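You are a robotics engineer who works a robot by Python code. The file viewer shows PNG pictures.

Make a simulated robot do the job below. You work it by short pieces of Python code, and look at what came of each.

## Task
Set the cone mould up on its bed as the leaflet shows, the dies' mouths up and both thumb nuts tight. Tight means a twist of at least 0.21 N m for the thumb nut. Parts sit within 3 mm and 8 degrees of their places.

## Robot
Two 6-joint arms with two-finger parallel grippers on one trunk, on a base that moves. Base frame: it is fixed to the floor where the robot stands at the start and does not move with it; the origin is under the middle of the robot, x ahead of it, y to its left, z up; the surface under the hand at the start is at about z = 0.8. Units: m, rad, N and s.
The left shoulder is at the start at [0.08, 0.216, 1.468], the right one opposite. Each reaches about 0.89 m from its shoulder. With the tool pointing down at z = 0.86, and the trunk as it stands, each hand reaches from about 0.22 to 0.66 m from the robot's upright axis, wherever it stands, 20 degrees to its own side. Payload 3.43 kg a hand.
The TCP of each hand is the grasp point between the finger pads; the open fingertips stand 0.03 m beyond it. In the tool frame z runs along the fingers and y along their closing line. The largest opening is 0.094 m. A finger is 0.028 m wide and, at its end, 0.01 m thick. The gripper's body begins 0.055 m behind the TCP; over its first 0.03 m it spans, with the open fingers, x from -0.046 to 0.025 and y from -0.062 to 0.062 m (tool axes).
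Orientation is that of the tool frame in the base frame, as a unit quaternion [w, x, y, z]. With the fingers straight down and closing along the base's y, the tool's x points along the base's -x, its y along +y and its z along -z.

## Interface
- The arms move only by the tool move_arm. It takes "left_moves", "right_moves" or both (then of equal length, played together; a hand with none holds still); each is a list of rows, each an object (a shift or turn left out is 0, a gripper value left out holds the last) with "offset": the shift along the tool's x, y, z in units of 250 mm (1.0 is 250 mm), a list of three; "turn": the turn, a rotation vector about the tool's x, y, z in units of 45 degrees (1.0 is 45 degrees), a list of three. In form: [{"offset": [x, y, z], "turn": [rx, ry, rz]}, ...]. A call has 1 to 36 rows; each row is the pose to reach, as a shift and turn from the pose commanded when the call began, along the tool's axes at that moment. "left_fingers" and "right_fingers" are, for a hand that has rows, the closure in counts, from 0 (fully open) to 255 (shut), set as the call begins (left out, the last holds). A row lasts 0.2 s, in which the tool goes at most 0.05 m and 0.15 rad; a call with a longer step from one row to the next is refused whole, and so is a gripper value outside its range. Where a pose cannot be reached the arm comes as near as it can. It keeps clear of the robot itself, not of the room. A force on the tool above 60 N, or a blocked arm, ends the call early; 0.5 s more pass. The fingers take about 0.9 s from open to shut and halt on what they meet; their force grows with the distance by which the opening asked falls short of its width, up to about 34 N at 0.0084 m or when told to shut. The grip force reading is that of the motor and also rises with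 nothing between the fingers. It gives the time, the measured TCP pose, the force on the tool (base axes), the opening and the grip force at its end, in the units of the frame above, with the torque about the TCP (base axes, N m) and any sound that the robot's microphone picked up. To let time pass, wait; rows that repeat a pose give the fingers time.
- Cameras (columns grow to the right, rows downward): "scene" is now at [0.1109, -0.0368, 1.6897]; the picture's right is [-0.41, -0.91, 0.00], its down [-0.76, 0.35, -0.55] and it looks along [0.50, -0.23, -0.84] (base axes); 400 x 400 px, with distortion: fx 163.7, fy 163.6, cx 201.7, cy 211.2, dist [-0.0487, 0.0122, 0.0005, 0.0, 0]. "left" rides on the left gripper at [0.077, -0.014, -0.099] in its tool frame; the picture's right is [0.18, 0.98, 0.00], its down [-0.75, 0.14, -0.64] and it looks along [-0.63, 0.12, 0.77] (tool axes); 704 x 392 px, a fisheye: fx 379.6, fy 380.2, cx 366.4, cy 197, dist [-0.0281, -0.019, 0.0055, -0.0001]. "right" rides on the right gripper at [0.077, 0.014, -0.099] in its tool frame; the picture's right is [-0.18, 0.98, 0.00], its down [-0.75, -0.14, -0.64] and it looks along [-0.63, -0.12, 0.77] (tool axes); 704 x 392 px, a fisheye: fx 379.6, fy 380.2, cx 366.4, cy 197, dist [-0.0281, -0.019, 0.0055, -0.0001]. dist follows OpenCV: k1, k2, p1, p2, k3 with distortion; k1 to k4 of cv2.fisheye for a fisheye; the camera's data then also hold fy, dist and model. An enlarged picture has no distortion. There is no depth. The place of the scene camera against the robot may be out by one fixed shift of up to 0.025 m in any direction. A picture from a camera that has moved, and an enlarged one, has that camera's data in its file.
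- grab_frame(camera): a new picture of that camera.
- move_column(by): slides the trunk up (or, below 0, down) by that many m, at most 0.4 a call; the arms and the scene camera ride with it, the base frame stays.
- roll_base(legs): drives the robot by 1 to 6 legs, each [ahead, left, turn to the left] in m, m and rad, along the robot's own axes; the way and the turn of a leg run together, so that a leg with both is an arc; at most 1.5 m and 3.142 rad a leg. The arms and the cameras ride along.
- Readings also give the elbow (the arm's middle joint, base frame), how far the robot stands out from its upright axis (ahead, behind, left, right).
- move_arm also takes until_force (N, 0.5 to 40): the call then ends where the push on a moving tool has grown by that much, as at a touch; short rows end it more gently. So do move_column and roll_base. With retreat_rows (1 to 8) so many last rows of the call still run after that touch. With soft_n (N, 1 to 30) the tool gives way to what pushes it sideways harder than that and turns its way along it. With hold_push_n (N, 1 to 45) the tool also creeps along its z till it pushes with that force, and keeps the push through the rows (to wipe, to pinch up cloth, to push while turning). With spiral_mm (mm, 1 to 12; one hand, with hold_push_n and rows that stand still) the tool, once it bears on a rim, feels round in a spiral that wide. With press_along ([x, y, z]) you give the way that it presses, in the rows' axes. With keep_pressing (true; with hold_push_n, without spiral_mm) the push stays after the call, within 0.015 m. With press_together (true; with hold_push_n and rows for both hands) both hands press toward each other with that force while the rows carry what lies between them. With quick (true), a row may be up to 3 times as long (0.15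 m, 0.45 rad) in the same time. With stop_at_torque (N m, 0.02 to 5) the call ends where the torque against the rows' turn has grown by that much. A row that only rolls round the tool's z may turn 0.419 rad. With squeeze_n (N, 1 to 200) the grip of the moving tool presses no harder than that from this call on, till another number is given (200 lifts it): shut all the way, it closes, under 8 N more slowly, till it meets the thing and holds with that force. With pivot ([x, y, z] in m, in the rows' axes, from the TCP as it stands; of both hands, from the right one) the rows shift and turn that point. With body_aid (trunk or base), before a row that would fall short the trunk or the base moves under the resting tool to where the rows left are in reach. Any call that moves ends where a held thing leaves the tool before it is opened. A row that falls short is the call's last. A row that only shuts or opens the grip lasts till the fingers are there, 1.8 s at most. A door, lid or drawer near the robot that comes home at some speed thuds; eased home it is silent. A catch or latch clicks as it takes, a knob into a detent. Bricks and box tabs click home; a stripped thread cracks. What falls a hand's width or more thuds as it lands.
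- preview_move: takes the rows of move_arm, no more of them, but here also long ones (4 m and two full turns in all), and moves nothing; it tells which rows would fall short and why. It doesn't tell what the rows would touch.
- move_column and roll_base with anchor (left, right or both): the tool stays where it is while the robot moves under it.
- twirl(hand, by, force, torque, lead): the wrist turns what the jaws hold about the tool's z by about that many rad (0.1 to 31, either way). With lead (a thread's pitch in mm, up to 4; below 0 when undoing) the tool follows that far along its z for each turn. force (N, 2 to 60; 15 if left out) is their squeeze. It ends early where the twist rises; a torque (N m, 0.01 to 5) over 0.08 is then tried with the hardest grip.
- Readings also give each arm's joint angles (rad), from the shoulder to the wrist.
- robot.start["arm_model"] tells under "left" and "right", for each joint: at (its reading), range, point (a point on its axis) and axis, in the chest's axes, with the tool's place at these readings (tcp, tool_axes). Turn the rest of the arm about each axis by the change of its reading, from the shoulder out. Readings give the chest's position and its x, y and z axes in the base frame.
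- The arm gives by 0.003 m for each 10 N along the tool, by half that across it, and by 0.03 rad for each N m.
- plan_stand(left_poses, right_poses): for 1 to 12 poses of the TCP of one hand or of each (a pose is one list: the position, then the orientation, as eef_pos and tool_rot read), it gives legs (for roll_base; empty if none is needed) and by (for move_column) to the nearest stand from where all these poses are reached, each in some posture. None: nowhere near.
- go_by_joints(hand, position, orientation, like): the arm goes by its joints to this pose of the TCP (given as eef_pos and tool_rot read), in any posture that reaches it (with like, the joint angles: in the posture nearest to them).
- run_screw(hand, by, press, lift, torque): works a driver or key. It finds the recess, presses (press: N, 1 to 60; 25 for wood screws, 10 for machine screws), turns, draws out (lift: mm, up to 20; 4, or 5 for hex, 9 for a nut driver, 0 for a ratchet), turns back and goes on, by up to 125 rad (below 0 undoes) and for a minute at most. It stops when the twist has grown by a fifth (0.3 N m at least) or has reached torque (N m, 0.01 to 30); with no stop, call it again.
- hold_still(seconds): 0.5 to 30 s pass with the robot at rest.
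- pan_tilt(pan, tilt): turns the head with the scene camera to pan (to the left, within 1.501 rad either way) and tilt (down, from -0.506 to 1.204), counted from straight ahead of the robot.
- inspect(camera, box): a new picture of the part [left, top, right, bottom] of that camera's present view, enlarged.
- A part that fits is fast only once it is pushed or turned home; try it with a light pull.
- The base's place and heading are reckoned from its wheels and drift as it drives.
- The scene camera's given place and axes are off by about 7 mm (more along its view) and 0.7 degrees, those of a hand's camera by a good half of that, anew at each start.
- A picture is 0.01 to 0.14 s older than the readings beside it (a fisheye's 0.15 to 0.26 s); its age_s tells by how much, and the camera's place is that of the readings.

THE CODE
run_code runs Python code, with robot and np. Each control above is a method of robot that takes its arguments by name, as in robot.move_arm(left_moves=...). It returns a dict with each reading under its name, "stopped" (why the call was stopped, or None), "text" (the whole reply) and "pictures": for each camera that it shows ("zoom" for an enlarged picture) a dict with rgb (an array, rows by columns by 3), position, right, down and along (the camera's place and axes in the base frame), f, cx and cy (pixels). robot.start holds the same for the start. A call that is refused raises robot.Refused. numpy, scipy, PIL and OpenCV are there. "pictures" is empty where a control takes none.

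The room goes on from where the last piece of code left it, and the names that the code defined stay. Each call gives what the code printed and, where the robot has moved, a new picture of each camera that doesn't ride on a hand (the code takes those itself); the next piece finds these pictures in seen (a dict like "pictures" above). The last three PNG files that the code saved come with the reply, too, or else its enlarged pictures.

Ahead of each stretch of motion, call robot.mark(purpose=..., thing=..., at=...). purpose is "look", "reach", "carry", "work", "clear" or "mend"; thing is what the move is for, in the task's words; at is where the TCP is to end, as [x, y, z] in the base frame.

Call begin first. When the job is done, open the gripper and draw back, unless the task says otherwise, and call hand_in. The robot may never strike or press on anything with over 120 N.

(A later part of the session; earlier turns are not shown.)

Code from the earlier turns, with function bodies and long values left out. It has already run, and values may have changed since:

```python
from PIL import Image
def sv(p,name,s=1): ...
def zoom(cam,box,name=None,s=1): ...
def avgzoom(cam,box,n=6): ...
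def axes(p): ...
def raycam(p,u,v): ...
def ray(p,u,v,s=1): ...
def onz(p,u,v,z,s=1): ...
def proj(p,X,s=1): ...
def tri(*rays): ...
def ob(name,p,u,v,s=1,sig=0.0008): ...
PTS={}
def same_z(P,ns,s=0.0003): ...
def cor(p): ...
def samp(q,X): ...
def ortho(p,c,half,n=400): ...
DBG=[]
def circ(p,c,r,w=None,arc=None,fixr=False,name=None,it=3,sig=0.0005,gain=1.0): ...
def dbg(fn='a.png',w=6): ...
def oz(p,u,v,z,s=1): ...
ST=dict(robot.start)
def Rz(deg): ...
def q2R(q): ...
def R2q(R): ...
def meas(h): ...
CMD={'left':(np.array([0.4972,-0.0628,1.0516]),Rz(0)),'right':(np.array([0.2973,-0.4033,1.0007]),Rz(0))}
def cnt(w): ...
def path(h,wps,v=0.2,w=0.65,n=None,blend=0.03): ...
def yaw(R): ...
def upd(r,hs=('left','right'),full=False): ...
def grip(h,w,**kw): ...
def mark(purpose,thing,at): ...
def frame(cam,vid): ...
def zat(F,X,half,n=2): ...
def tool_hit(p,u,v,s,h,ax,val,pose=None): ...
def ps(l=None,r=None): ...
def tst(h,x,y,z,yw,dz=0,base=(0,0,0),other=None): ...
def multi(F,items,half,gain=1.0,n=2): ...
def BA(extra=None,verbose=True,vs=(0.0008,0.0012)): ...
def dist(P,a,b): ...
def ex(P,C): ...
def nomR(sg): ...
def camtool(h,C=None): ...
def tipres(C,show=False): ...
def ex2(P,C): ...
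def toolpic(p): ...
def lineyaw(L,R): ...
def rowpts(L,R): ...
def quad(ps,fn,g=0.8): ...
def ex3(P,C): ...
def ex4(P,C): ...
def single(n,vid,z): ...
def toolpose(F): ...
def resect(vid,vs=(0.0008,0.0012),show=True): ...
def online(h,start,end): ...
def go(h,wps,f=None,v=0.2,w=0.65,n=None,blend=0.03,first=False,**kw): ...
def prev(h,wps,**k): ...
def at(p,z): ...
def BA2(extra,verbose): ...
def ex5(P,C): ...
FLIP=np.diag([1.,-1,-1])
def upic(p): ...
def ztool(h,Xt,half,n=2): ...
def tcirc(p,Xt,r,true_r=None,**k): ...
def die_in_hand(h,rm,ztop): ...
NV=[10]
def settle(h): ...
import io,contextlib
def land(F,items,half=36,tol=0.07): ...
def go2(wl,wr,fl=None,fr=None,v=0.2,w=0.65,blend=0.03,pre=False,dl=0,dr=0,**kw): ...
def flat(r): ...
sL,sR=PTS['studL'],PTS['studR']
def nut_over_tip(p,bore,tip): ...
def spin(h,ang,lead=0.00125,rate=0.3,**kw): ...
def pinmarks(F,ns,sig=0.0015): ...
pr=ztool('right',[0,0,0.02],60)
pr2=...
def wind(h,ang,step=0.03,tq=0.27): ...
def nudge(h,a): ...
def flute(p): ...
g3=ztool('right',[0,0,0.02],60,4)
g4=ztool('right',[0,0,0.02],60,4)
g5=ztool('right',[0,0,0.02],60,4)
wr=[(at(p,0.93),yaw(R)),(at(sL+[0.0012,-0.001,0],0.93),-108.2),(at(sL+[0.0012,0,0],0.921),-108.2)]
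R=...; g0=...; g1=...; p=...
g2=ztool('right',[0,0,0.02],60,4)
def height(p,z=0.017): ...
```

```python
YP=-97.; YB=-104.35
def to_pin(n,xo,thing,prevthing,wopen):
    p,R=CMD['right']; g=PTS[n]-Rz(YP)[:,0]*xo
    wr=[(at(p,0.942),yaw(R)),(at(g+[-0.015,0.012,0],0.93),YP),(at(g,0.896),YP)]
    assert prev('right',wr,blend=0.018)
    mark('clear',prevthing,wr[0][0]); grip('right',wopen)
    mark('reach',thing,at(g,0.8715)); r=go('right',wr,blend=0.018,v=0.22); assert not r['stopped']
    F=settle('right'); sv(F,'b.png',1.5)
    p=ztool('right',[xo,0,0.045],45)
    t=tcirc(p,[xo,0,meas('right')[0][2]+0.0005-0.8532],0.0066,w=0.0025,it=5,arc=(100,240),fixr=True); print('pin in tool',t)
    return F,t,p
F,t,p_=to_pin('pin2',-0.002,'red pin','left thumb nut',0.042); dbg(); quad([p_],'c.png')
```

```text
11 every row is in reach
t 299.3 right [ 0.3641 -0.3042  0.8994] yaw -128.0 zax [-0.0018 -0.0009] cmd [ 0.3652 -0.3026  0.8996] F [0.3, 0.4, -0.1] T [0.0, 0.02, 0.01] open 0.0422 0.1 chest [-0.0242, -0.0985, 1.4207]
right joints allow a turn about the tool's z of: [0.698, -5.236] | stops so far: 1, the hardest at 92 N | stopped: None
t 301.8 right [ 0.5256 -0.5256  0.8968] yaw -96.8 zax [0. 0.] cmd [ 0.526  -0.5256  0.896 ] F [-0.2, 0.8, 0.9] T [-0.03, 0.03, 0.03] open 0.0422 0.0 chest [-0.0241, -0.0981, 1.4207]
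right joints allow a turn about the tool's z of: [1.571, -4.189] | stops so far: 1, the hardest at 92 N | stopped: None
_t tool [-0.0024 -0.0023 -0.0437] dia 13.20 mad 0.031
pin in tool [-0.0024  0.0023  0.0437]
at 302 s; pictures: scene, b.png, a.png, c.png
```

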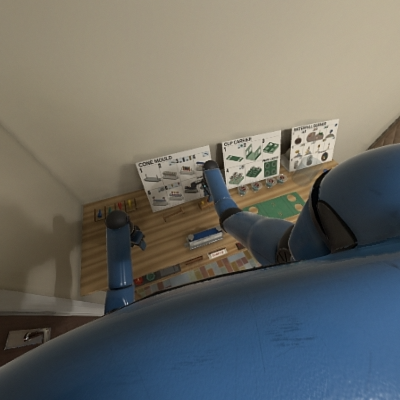

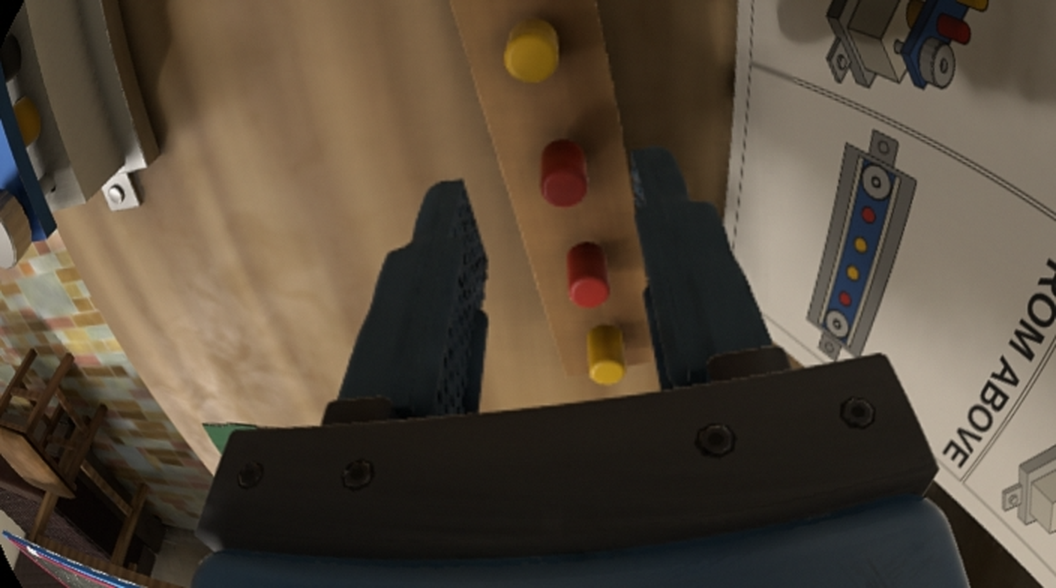

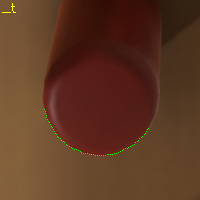

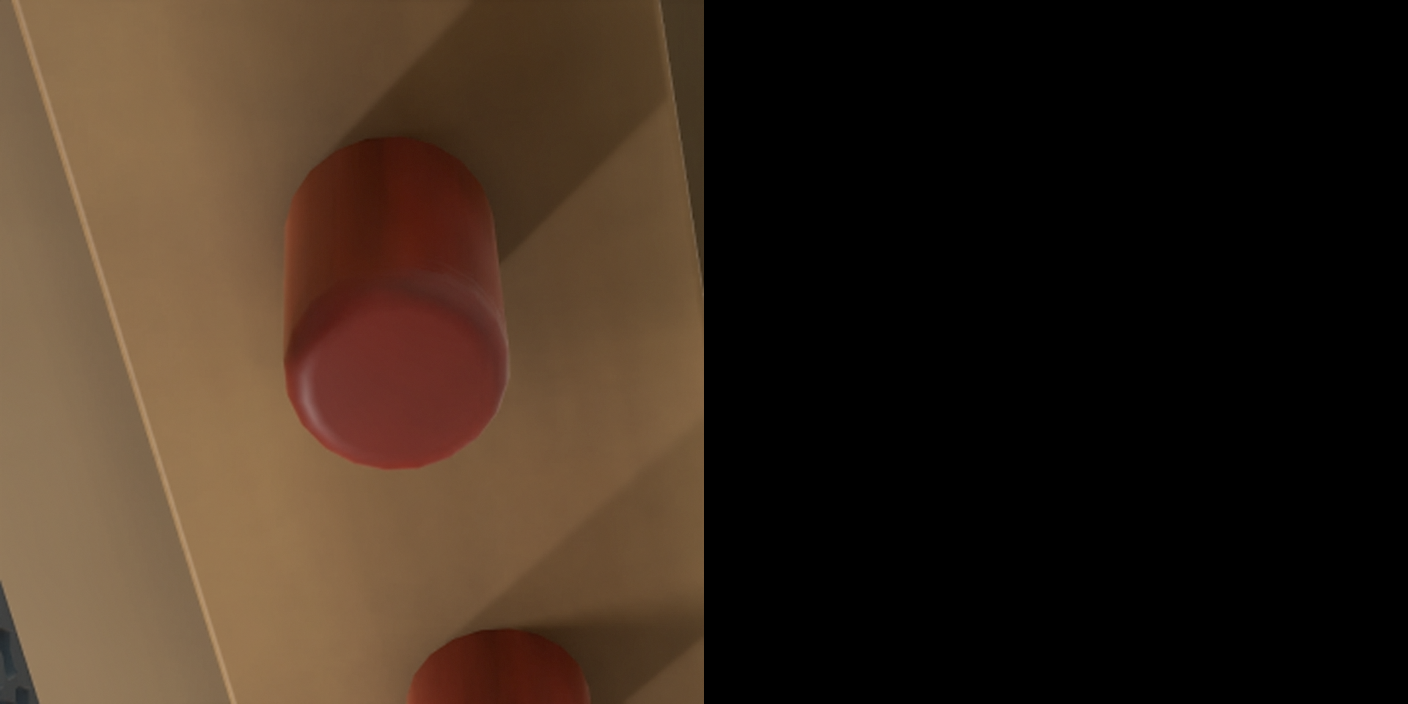

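```python
def take_pin(t,xo,hole,thing,zh):
    p,R=CMD['right']; assert abs(t[1])<0.005 and abs(t[0]-xo)<0.005
    r=go('right',[(p+R@(t-[xo,0,0.018]),None)],f=0.028,until_force=6); assert not r['stopped']
    grip('right',0,squeeze_n=20); assert 0.009<ST['right_opening']<0.016
    g=ztool('right',[xo,0,0.03],55)
    p,R=CMD['right']; T=PTS[hole]-Rz(YB)[:,0]*xo+[0.0007,-0.0003,0]
    wr=[(at(p,0.932),None),(at(T+[0.03,-0.012,0],zh+0.004),YB),(at(T,zh),YB)]
    assert prev('right',wr,blend=0.02)
    mark('carry',thing,at(T,0.906)); r=go('right',wr,blend=0.02,v=0.18); assert not r['stopped']
    F=settle('right'); sv(F,'b.png',1.5); return F,g
F,g=take_pin(t,-0.002,'p4','red pin',0.947)
ZP=ztool('right',[0,0,0.05],65,3); FLs2=frame('left','l%d'%NV[0]); ZS=zat(FLs2,PTS['p4']+[0,0.01,0.015],36,3); quad([g,ZP,ZS],'c.png')
```

```text
t 303.7 right [ 0.5264 -0.5262  0.8705] yaw -96.9 zax [ 0.0056 -0.0003] cmd [ 0.5283 -0.5263  0.8703] F [-0.3, -0.7, -0.2] T [-0.01, 0.01, 0.01] open 0.028 0.1 chest [-0.0239, -0.0982, 1.4207]
right joints allow a turn about the tool's z of: [1.571, -4.189] | stops so far: 1, the hardest at 92 N | stopped: None
t 305.1 right [ 0.5266 -0.5261  0.8707] yaw -96.9 zax [ 0.0028 -0.0002] cmd [ 0.5283 -0.5263  0.8703] F [-0.6, -0.8, 1.0] T [-0.02, 0.02, 0.01] open 0.0125 18.1 chest [-0.0241, -0.0981, 1.4207]
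right joints allow a turn about the tool's z of: [1.571, -4.189] | stops so far: 1, the hardest at 92 N | stopped: None
9 every row is in reach
t 307.5 right [ 0.3359 -0.4182  0.9464] yaw -104.4 zax [-0.0004 -0.0028] cmd [ 0.3364 -0.4183  0.947 ] F [0.0, 0.5, -0.5] T [0.02, 0.0, 0.0] open 0.0125 17.0 chest [-0.0239, -0.0982, 1.4207]
right joints allow a turn about the tool's z of: [1.396, -4.538] | stops so far: 1, the hardest at 92 N | stopped: None
at 308 s; pictures: scene, b.png, c.png
```

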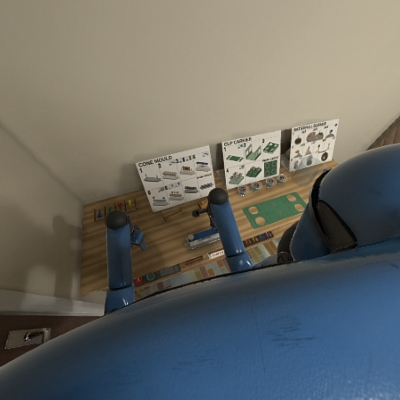

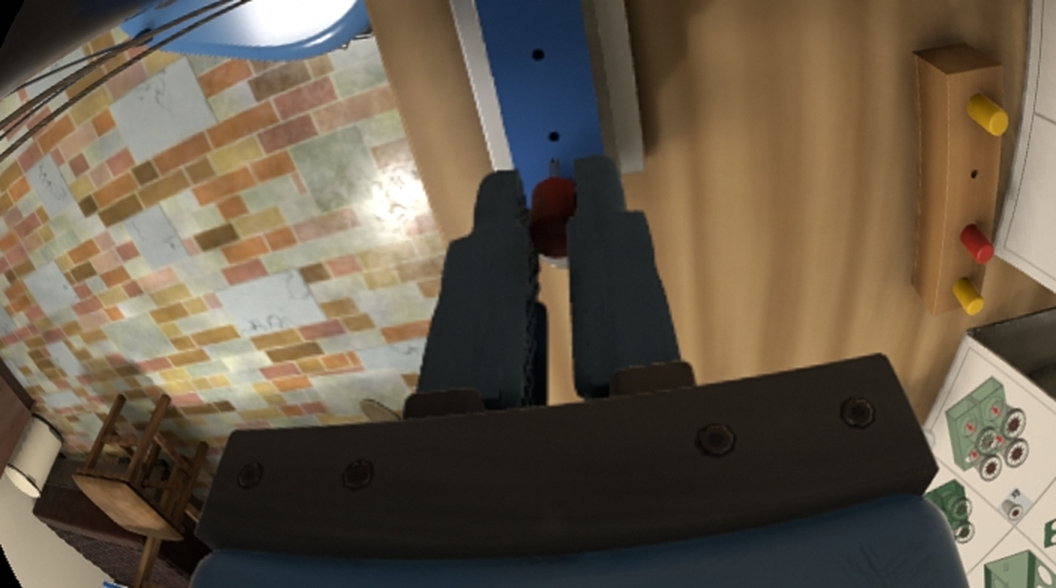

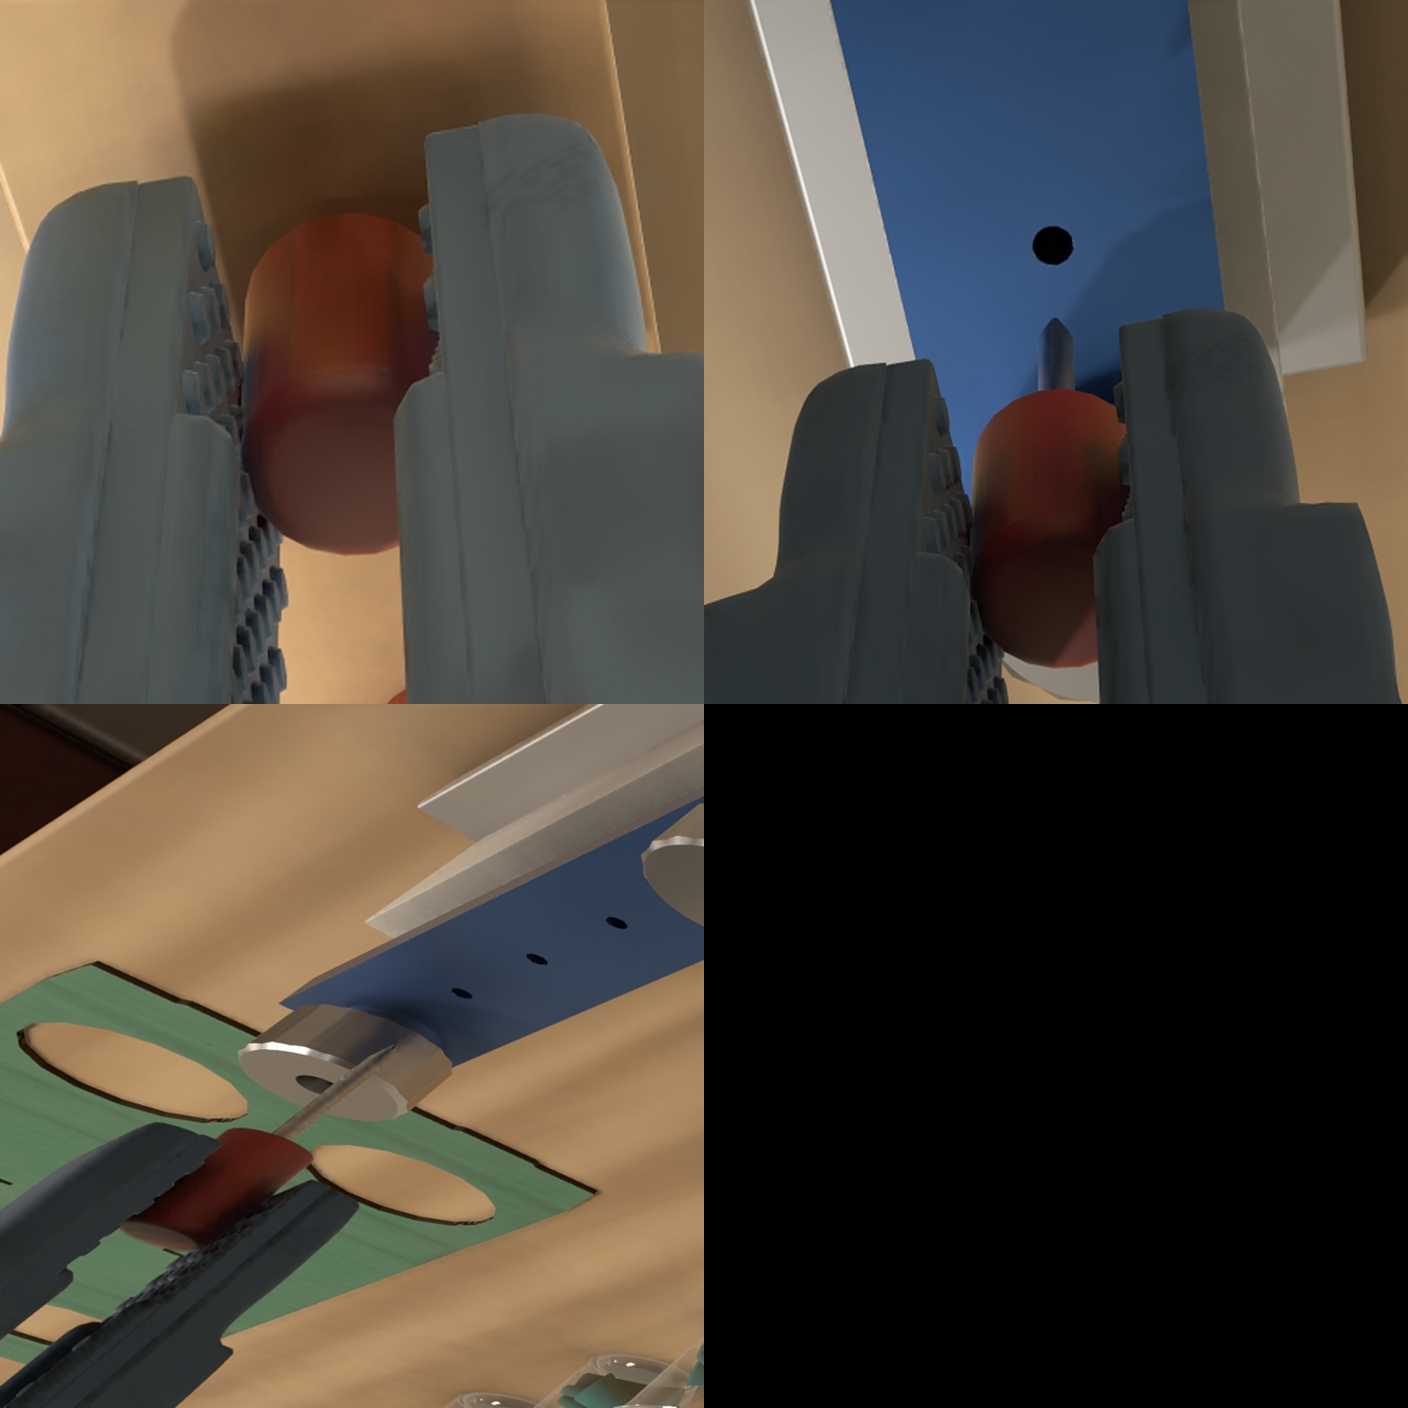

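```python
def tipoff(hole,a_hole,a_tip,b_hole=None,b_tip=None,zt=None):
    H=at(PTS[hole],0.8683)
    with contextlib.redirect_stdout(io.StringIO()): c,_=circ(ZP,oz(ZP,*a_hole,H[2]),0.002,w=0.0008,name='_')
    o,d=ray(cor(ZP),*a_tip); ra=(o+H-c,d); tp,tR=toolpose(ZP); tp=tp+H-c
    if b_tip:
        c2=oz(ZS,*b_hole,H[2]); o,d=ray(cor(ZS),*b_tip); X,res=tri(ra,(o+H-c2,d)); print('stereo tip-hole',X-H,res,'tip in tool',tR.T@(X-tp))
    if zt:
        o,d=ra; s=(zt-(o-tp)@tR[:,2])/(d@tR[:,2]); Y=o+s*d; print('mono tip-hole',Y-H,'tip in tool',tR.T@(Y-tp))
        if not b_tip: X=Y
    with contextlib.redirect_stdout(io.StringIO()): hb=tcirc(ZP,(tR.T@(X-tp))*[1,1,0]+[0,0,0.038],0.007,w=0.0015,arc=(-55,55),fixr=True,it=4)
    print('head bottom in tool',hb,'rel hole',tp+tR@hb-H,'tool',tp,tR[:,2]); return X-H
e=tipoff('p4',(349,245),(352,317),(462,289),(396,341)); dbg()
```

```text
stereo tip-hole [-0.     -0.0002  0.0152] [0.0001, 0.0001] tip in tool [-0.001  -0.      0.0624]
head bottom in tool [-0.0022 -0.0001  0.038 ] rel hole [-0.0005 -0.0013  0.0396] tool [ 0.3353 -0.419   0.9459] [ 0.0021 -0.0029 -1.    ]
at 308 s; pictures: a.png
```

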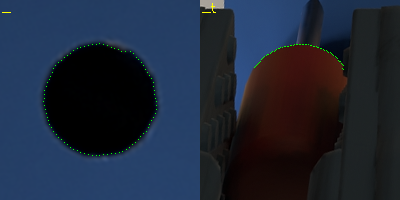

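```python
def put_pin(corr):
    p,R=CMD['right']; c=p+[corr[0],corr[1],0]
    r=go('right',[(at(c,p[2]-0.003),None),(at(c,0.9025),None)],until_force=5,blend=0.001)
    quad([ztool('right',[0,0,0.03],60),zat(FLs2,at(c,0.88),40,3)],'c.png'); return meas('right')[0][2]<0.9085
print(put_pin([0.0002,0.0007]))
```

```text
t 310.5 right [ 0.3365 -0.4177  0.9056] yaw -104.4 zax [-0.0004 -0.0028] cmd [ 0.3366 -0.4176  0.9056] F [-0.1, 0.3, 0.8] T [0.0, 0.01, -0.01] open 0.0125 17.2 chest [-0.0241, -0.0981, 1.4207]
right joints allow a turn about the tool's z of: [1.396, -4.538] | stops so far: 1, the hardest at 92 N | stopped in row 3 (right hand): the force on the tool changed by as much as was asked; the commanded pose now lies on the row's line, as far along as the tool got | stopped: stopped in row 3 (right hand): the force on the tool changed by as much as was asked; the commanded pose now lies on the row's line, as far along as the tool got
True
at 310 s; pictures: scene, c.png
```

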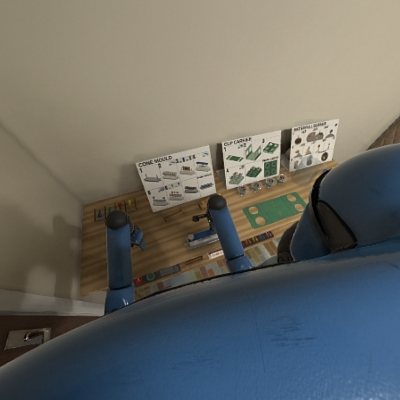

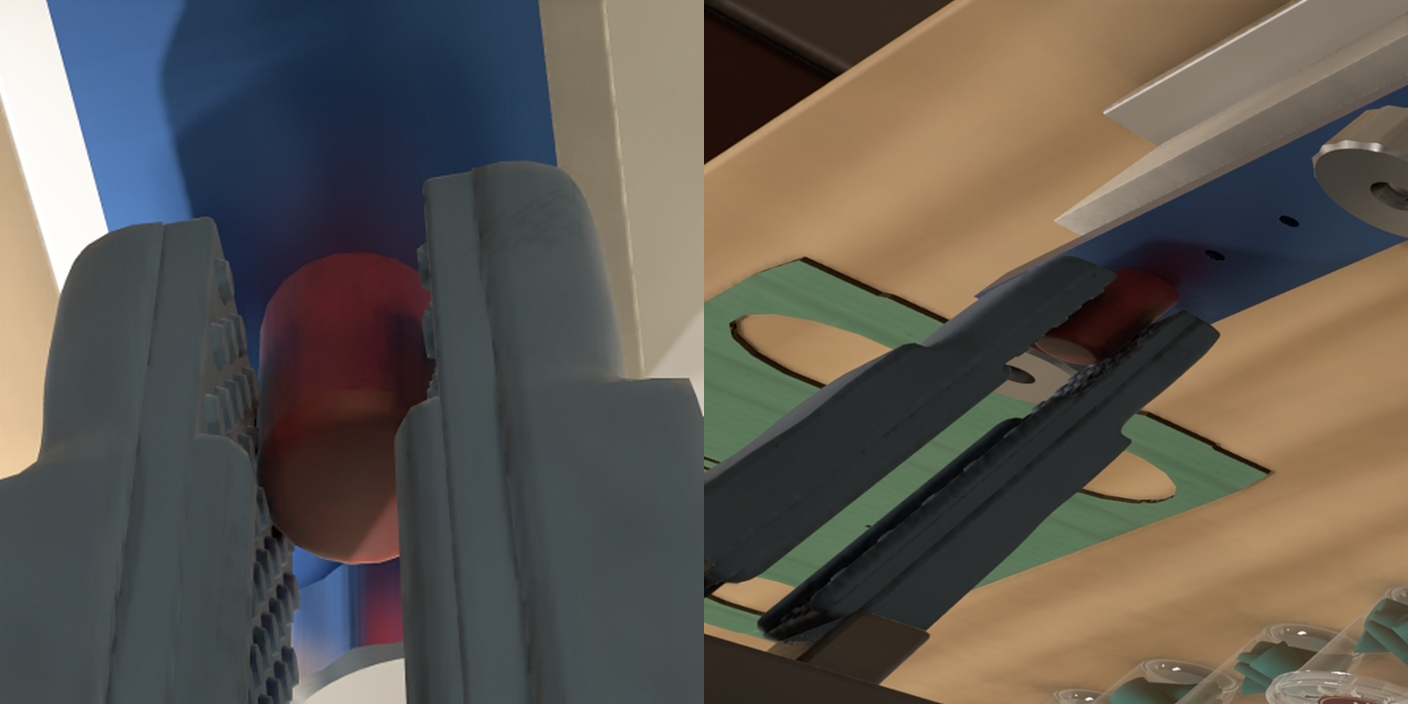

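```python
def to_pin(n,xo,thing,prevthing,wopen=0.028):
    p,R=CMD['right']; g=PTS[n]-Rz(YP)[:,0]*xo+[0.0015,0,0]
    wr=[(at(p,0.942),yaw(R)),(at(g+[-0.015,0.012,0],0.93),YP),(at(g,0.896),YP)]
    assert prev('right',wr,blend=0.018)
    mark('clear',prevthing,wr[0][0]); grip('right',wopen)
    mark('reach',thing,at(g,0.8715)); r=go('right',wr,blend=0.018,v=0.22); assert not r['stopped']
    F=settle('right'); sv(F,'b.png',1.5)
    p=ztool('right',[xo,0,0.045],45)
    t=tcirc(p,[xo,0,meas('right')[0][2]+0.0005-0.8532],0.0066,w=0.0025,it=5,arc=(100,240),fixr=True); print('pin in tool',t); dbg()
    return t
t=to_pin('pin1',0,'yellow pin','red pin')
```

```text
9 every row is in reach
t 311.2 right [ 0.3367 -0.4177  0.9052] yaw -104.4 zax [-0.0004 -0.0028] cmd [ 0.3366 -0.4176  0.9056] F [0.2, -0.8, -0.5] T [-0.01, 0.02, -0.02] open 0.0274 0.1 chest [-0.024, -0.0981, 1.4207]
right joints allow a turn about the tool's z of: [1.396, -4.538] | stops so far: 1, the hardest at 92 N | stopped: None
t 313.3 right [ 0.5303 -0.4883  0.8982] yaw -97.0 zax [ 0.0012 -0.0043] cmd [ 0.5303 -0.4882  0.896 ] F [-0.4, -0.5, 0.6] T [0.01, -0.01, -0.01] open 0.0274 0.1 chest [-0.0244, -0.0981, 1.4207]
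right joints allow a turn about the tool's z of: [1.571, -4.363] | stops so far: 1, the hardest at 92 N | stopped: None
_t tool [-0.0001 -0.0004 -0.0451] dia 13.20 mad 0.034
pin in tool [-0.0001  0.0004  0.0451]
at 314 s; pictures: scene, b.png, a.png
```

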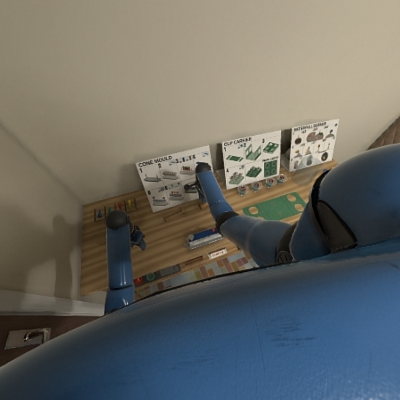

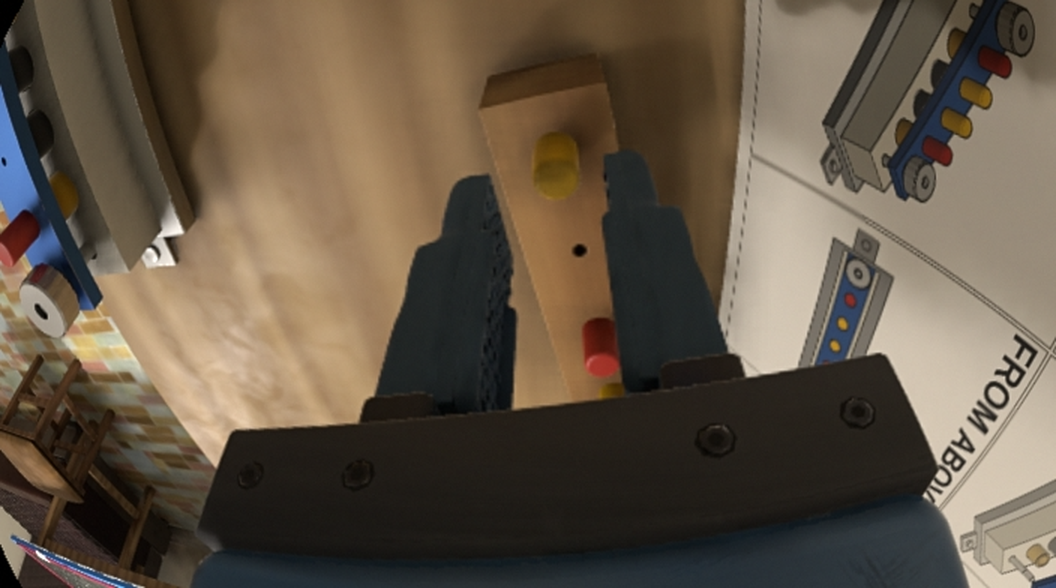

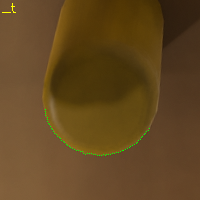

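```python
def pinlook(hole):
    global ZP,ZS,FLs2
    ZP=ztool('right',[0,0,0.05],45,3); FLs2=frame('left','l%d'%NV[0]); ZS=zat(FLs2,PTS[hole]+[0,0.003,0.015],24,3); quad([ZP,ZS],'c.png',0.65)
F,g=take_pin(t,0,'p3','yellow pin',0.94); pinlook('p3')
```

```text
t 315.2 right [ 0.5311 -0.4887  0.8706] yaw -96.9 zax [ 0.0027 -0.003 ] cmd [ 0.5307 -0.4884  0.8689] F [0.8, 0.5, -0.2] T [0.01, -0.07, 0.02] open 0.0274 0.0 chest [-0.0239, -0.0982, 1.4207]
right joints allow a turn about the tool's z of: [1.571, -4.363] | stops so far: 1, the hardest at 92 N | stopped: None
t 316.4 right [ 0.5313 -0.4886  0.8708] yaw -97.0 zax [ 0.0012 -0.0043] cmd [ 0.5307 -0.4884  0.8689] F [-0.4, -0.3, 2.1] T [0.01, 0.05, 0.03] open 0.0125 17.6 chest [-0.0241, -0.0981, 1.4207]
right joints allow a turn about the tool's z of: [1.571, -4.363] | stops so far: 1, the hardest at 92 N | stopped: None
9 every row is in reach
t 318.8 right [ 0.3429 -0.3908  0.9407] yaw -104.1 zax [ 0.0053 -0.0035] cmd [ 0.3433 -0.3913  0.94  ] F [-0.1, -0.6, -0.3] T [0.01, -0.03, 0.03] open 0.0125 17.0 chest [-0.024, -0.0982, 1.4207]
right joints allow a turn about the tool's z of: [1.396, -4.538] | stops so far: 1, the hardest at 92 N | stopped: None
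at 319 s; pictures: scene, b.png, c.png
```

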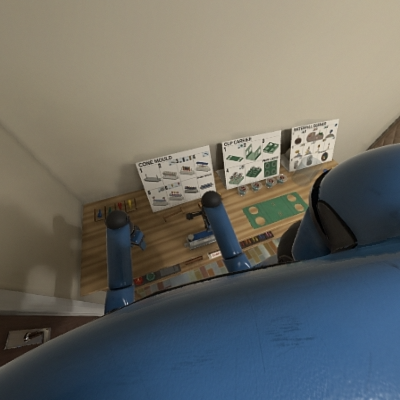

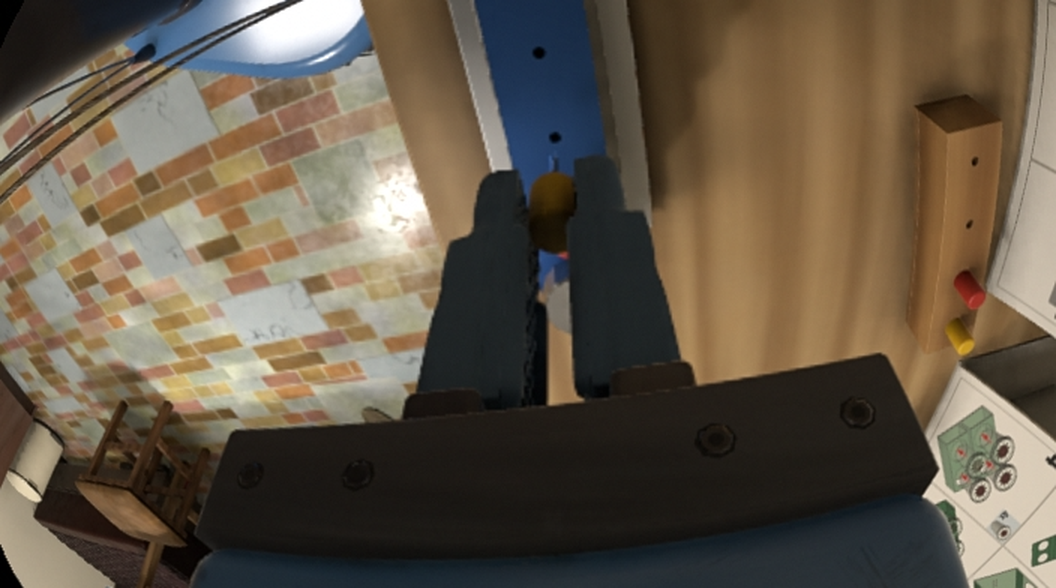

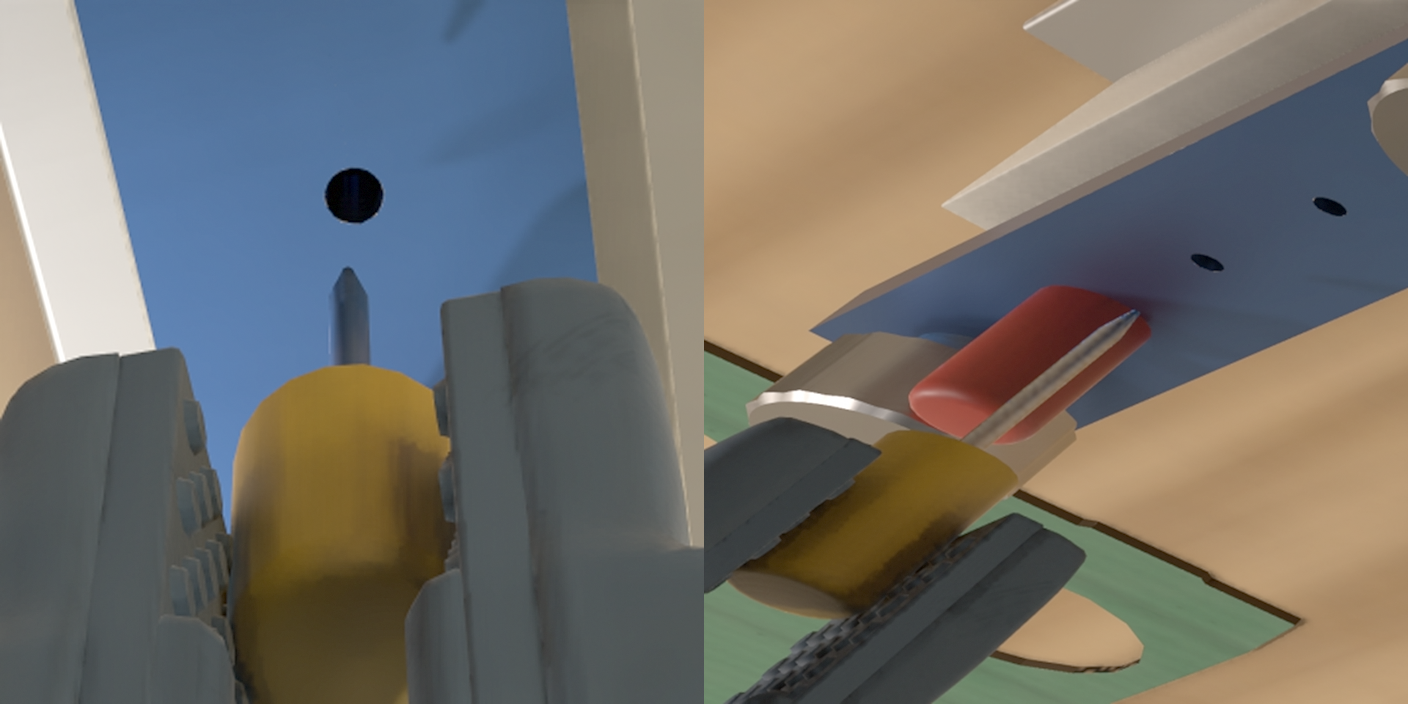

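```python
e=tipoff('p3',(354,195),(348,273),(503,262),(432,313),0.063); DBG.clear()
if abs(e[:2]).max()<0.002 and put_pin(-e):
    t=to_pin('pin4',0,'yellow pin','yellow pin')
```

```text
stereo tip-hole [-0.0008 -0.0007  0.01  ] [0.0001, 0.0001] tip in tool [0.0003 0.     0.0625]
mono tip-hole [-0.001  -0.0009  0.0095] tip in tool [ 0.     -0.0001  0.063 ]
head bottom in tool [-0.0006 -0.0002  0.038 ] rel hole [-0.0013 -0.0015  0.0345] tool [ 0.3415 -0.3919  0.9408] [ 0.0041 -0.0008 -1.    ]
t 321.6 right [ 0.3435 -0.3885  0.9049] yaw -104.1 zax [ 0.004  -0.0019] cmd [ 0.3441 -0.3906  0.9049] F [0.5, -0.5, 0.6] T [0.03, 0.02, 0.0] open 0.0125 17.7 chest [-0.0241, -0.098, 1.4207]
right joints allow a turn about the tool's z of: [1.396, -4.538] | stops so far: 1, the hardest at 92 N | stopped in row 3 (right hand): the force on the tool changed by as much as was asked; the commanded pose now lies on the row's line, as far along as the tool got | stopped: stopped in row 3 (right hand): the force on the tool changed by as much as was asked; the commanded pose now lies on the row's line, as far along as the tool got
11 every row is in reach
t 322.3 right [ 0.3436 -0.3886  0.9052] yaw -104.1 zax [ 0.004  -0.0019] cmd [ 0.3441 -0.3906  0.9049] F [0.7, 0.7, 1.4] T [0.04, 0.0, 0.0] open 0.0276 0.1 chest [-0.0241, -0.0981, 1.4207]
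right joints allow a turn about the tool's z of: [1.396, -4.538] | stops so far: 1, the hardest at 92 N | stopped: None
t 324.8 right [ 0.5194 -0.6077  0.8972] yaw -96.8 zax [0.003  0.0027] cmd [ 0.5197 -0.6073  0.896 ] F [-0.5, -0.4, -0.5] T [0.05, 0.03, 0.02] open 0.0276 0.0 chest [-0.024, -0.0981, 1.4207]
right joints allow a turn about the tool's z of: [1.745, -4.189] | stops so far: 1, the hardest at 92 N | stopped: None
_t tool [-0.0006 -0.0017 -0.0442] dia 13.20 mad 0.035
pin in tool [-0.0006  0.0017  0.0442]
at 325 s; pictures: scene, c.png, b.png, a.png
```

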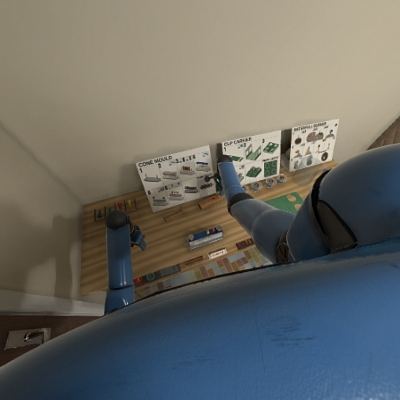

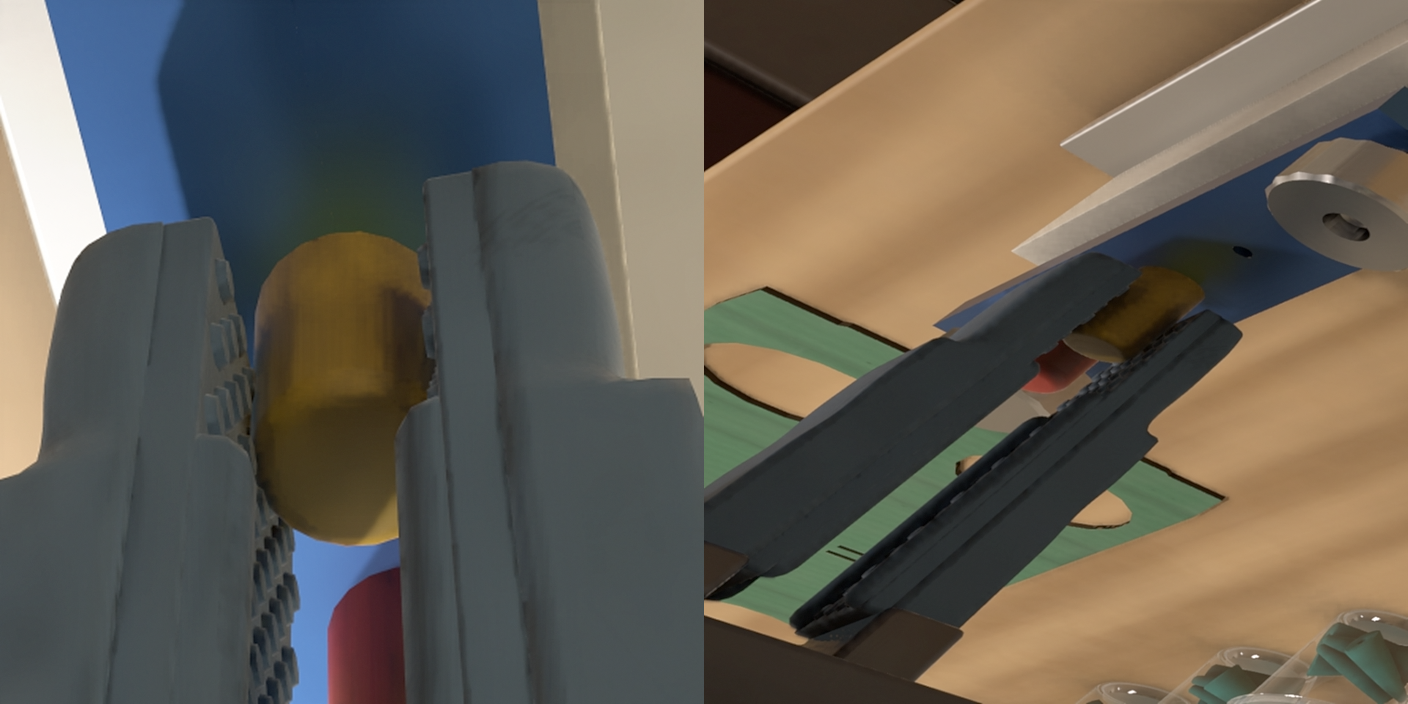

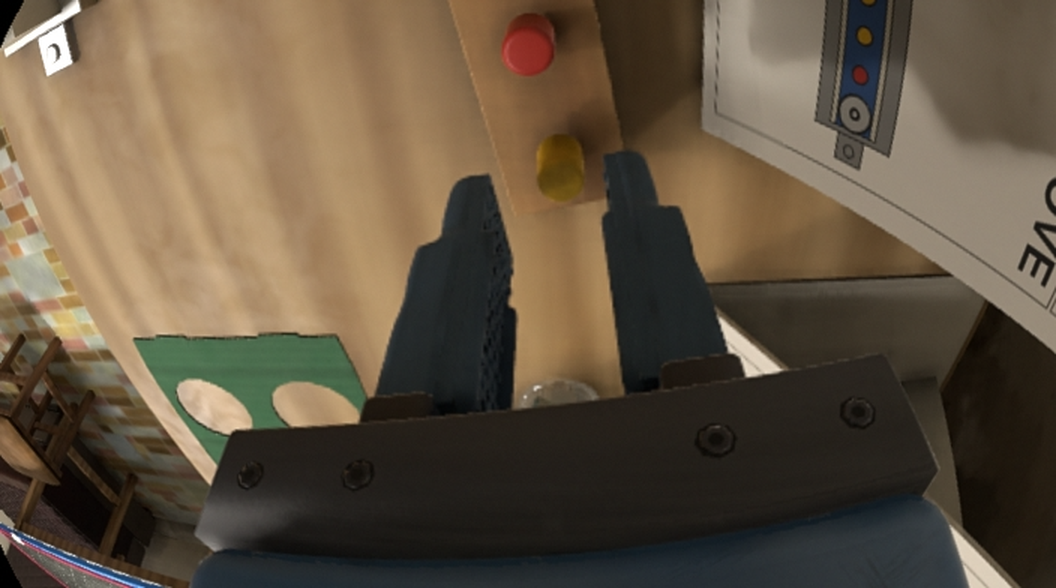

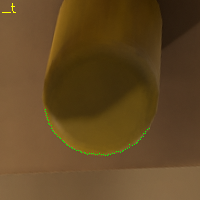

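```python
F,g=take_pin(t,0,'p2','yellow pin',0.94); pinlook('p2')
```

```text
t 326.8 right [ 0.5213 -0.6071  0.87  ] yaw -96.8 zax [0.0043 0.0012] cmd [ 0.5214 -0.6081  0.8698] F [0.1, 0.0, -1.2] T [0.0, 0.01, 0.02] open 0.0276 0.2 chest [-0.024, -0.0979, 1.4199]
right joints allow a turn about the tool's z of: [1.745, -4.189] | stops so far: 1, the hardest at 92 N | stopped: None
t 328.2 right [ 0.5209 -0.6076  0.87  ] yaw -96.8 zax [ 0.0028 -0.0002] cmd [ 0.5214 -0.6081  0.8698] F [-0.9, -0.1, 0.7] T [0.01, 0.03, 0.02] open 0.0128 17.4 chest [-0.0242, -0.0977, 1.42]
right joints allow a turn about the tool's z of: [1.745, -4.189] | stops so far: 1, the hardest at 92 N | stopped: None
11 every row is in reach
t 331.0 right [ 0.3503 -0.3611  0.9397] yaw -104.0 zax [-0.0016 -0.0012] cmd [ 0.3508 -0.3623  0.94  ] F [0.2, -0.4, -0.5] T [0.02, -0.02, 0.03] open 0.0128 17.1 chest [-0.0251, -0.0985, 1.4218]
right joints allow a turn about the tool's z of: [1.222, -4.712] | stops so far: 1, the hardest at 92 N | stopped: None
at 331 s; pictures: scene, b.png, c.png
```

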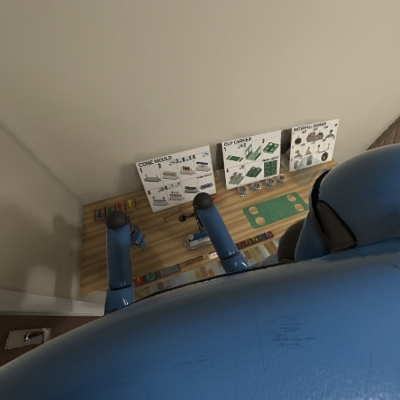

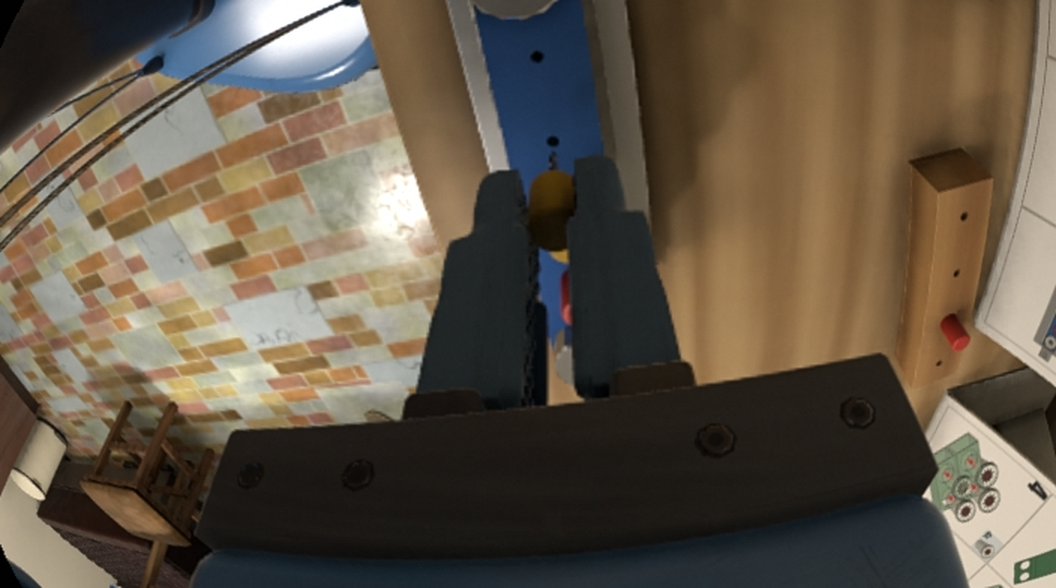

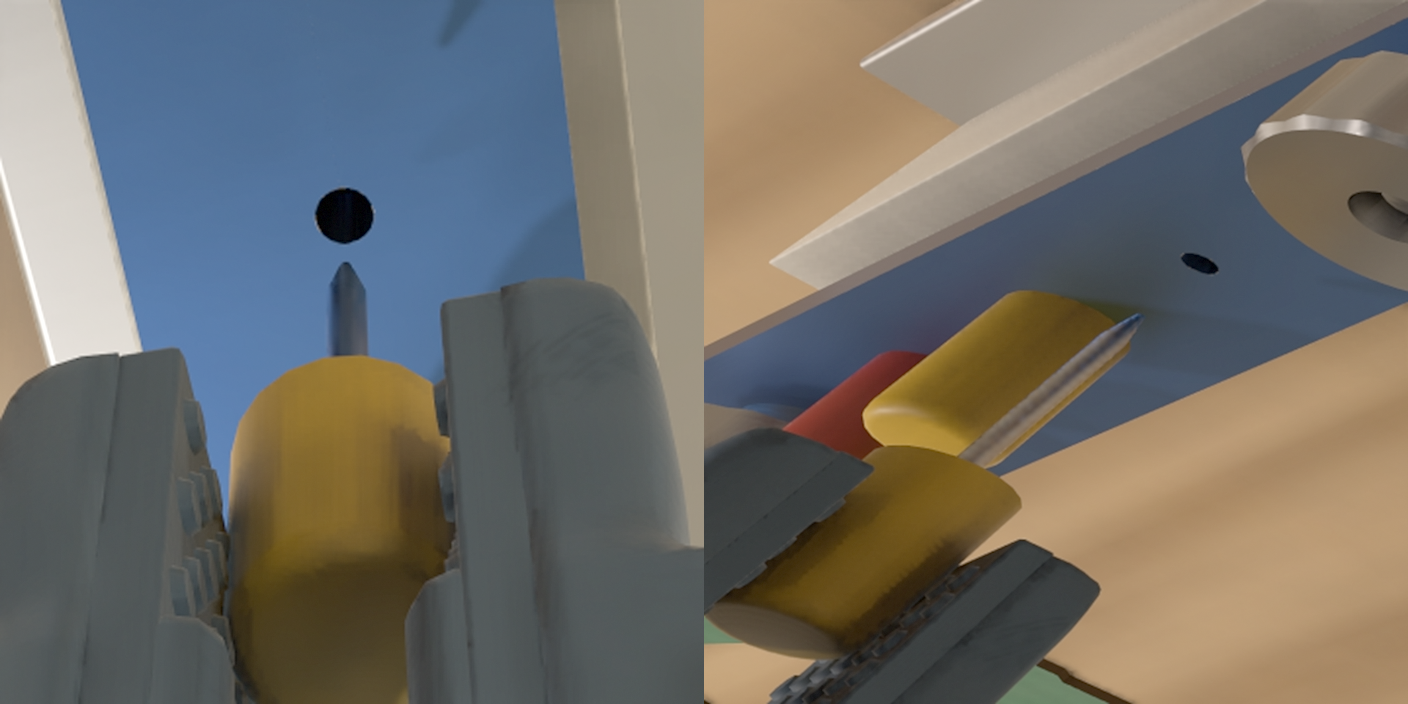

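```python
e=tipoff('p2',(344,215),(347,268),(496,263),(434,316),0.063); DBG.clear()
if abs(e[:2]).max()<0.002 and put_pin(-e*0.8):
    t=to_pin('pin3',0.002,'red pin','yellow pin')
```

```text
stereo tip-hole [0.0003 0.0005 0.0094] [0.0001, 0.0001] tip in tool [ 0.0003 -0.0002  0.0631]
mono tip-hole [0.0004 0.0006 0.0096] tip in tool [ 0.0004 -0.0001  0.063 ]
head bottom in tool [-0.     -0.0002  0.038 ] rel hole [0.0004 0.0002 0.0346] tool [ 0.3509 -0.3619  0.9409] [-0.0057  0.     -1.    ]
t 333.4 right [ 0.3506 -0.3636  0.9048] yaw -104.2 zax [ 0.0012 -0.0016] cmd [ 0.3506 -0.3627  0.9025] F [0.6, 0.2, 1.7] T [0.0, -0.06, 0.04] open 0.0128 17.0 chest [-0.025, -0.0981, 1.4219]
right joints allow a turn about the tool's z of: [1.222, -4.712] | stops so far: 1, the hardest at 92 N | stopped: None
10 every row is in reach
t 334.4 right [ 0.3507 -0.364   0.9031] yaw -104.2 zax [ 0.0012 -0.0016] cmd [ 0.3506 -0.3627  0.9025] F [-0.8, 0.4, -0.6] T [-0.01, 0.02, -0.01] open 0.0277 0.0 chest [-0.0237, -0.0994, 1.4195]
right joints allow a turn about the tool's z of: [1.222, -4.712] | stops so far: 1, the hardest at 92 N | stopped: None
t 336.9 right [ 0.5247 -0.569   0.8966] yaw -96.8 zax [0. 0.] cmd [ 0.5235 -0.5695  0.896 ] F [0.7, 0.3, -0.9] T [0.03, -0.03, 0.0] open 0.0277 0.1 chest [-0.024, -0.0993, 1.4195]
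right joints allow a turn about the tool's z of: [1.745, -4.189] | stops so far: 1, the hardest at 92 N | stopped: None
_t tool [ 0.0013 -0.0007 -0.0434] dia 13.20 mad 0.032
pin in tool [0.0013 0.0007 0.0434]
at 337 s; pictures: scene, c.png, b.png, a.png
```

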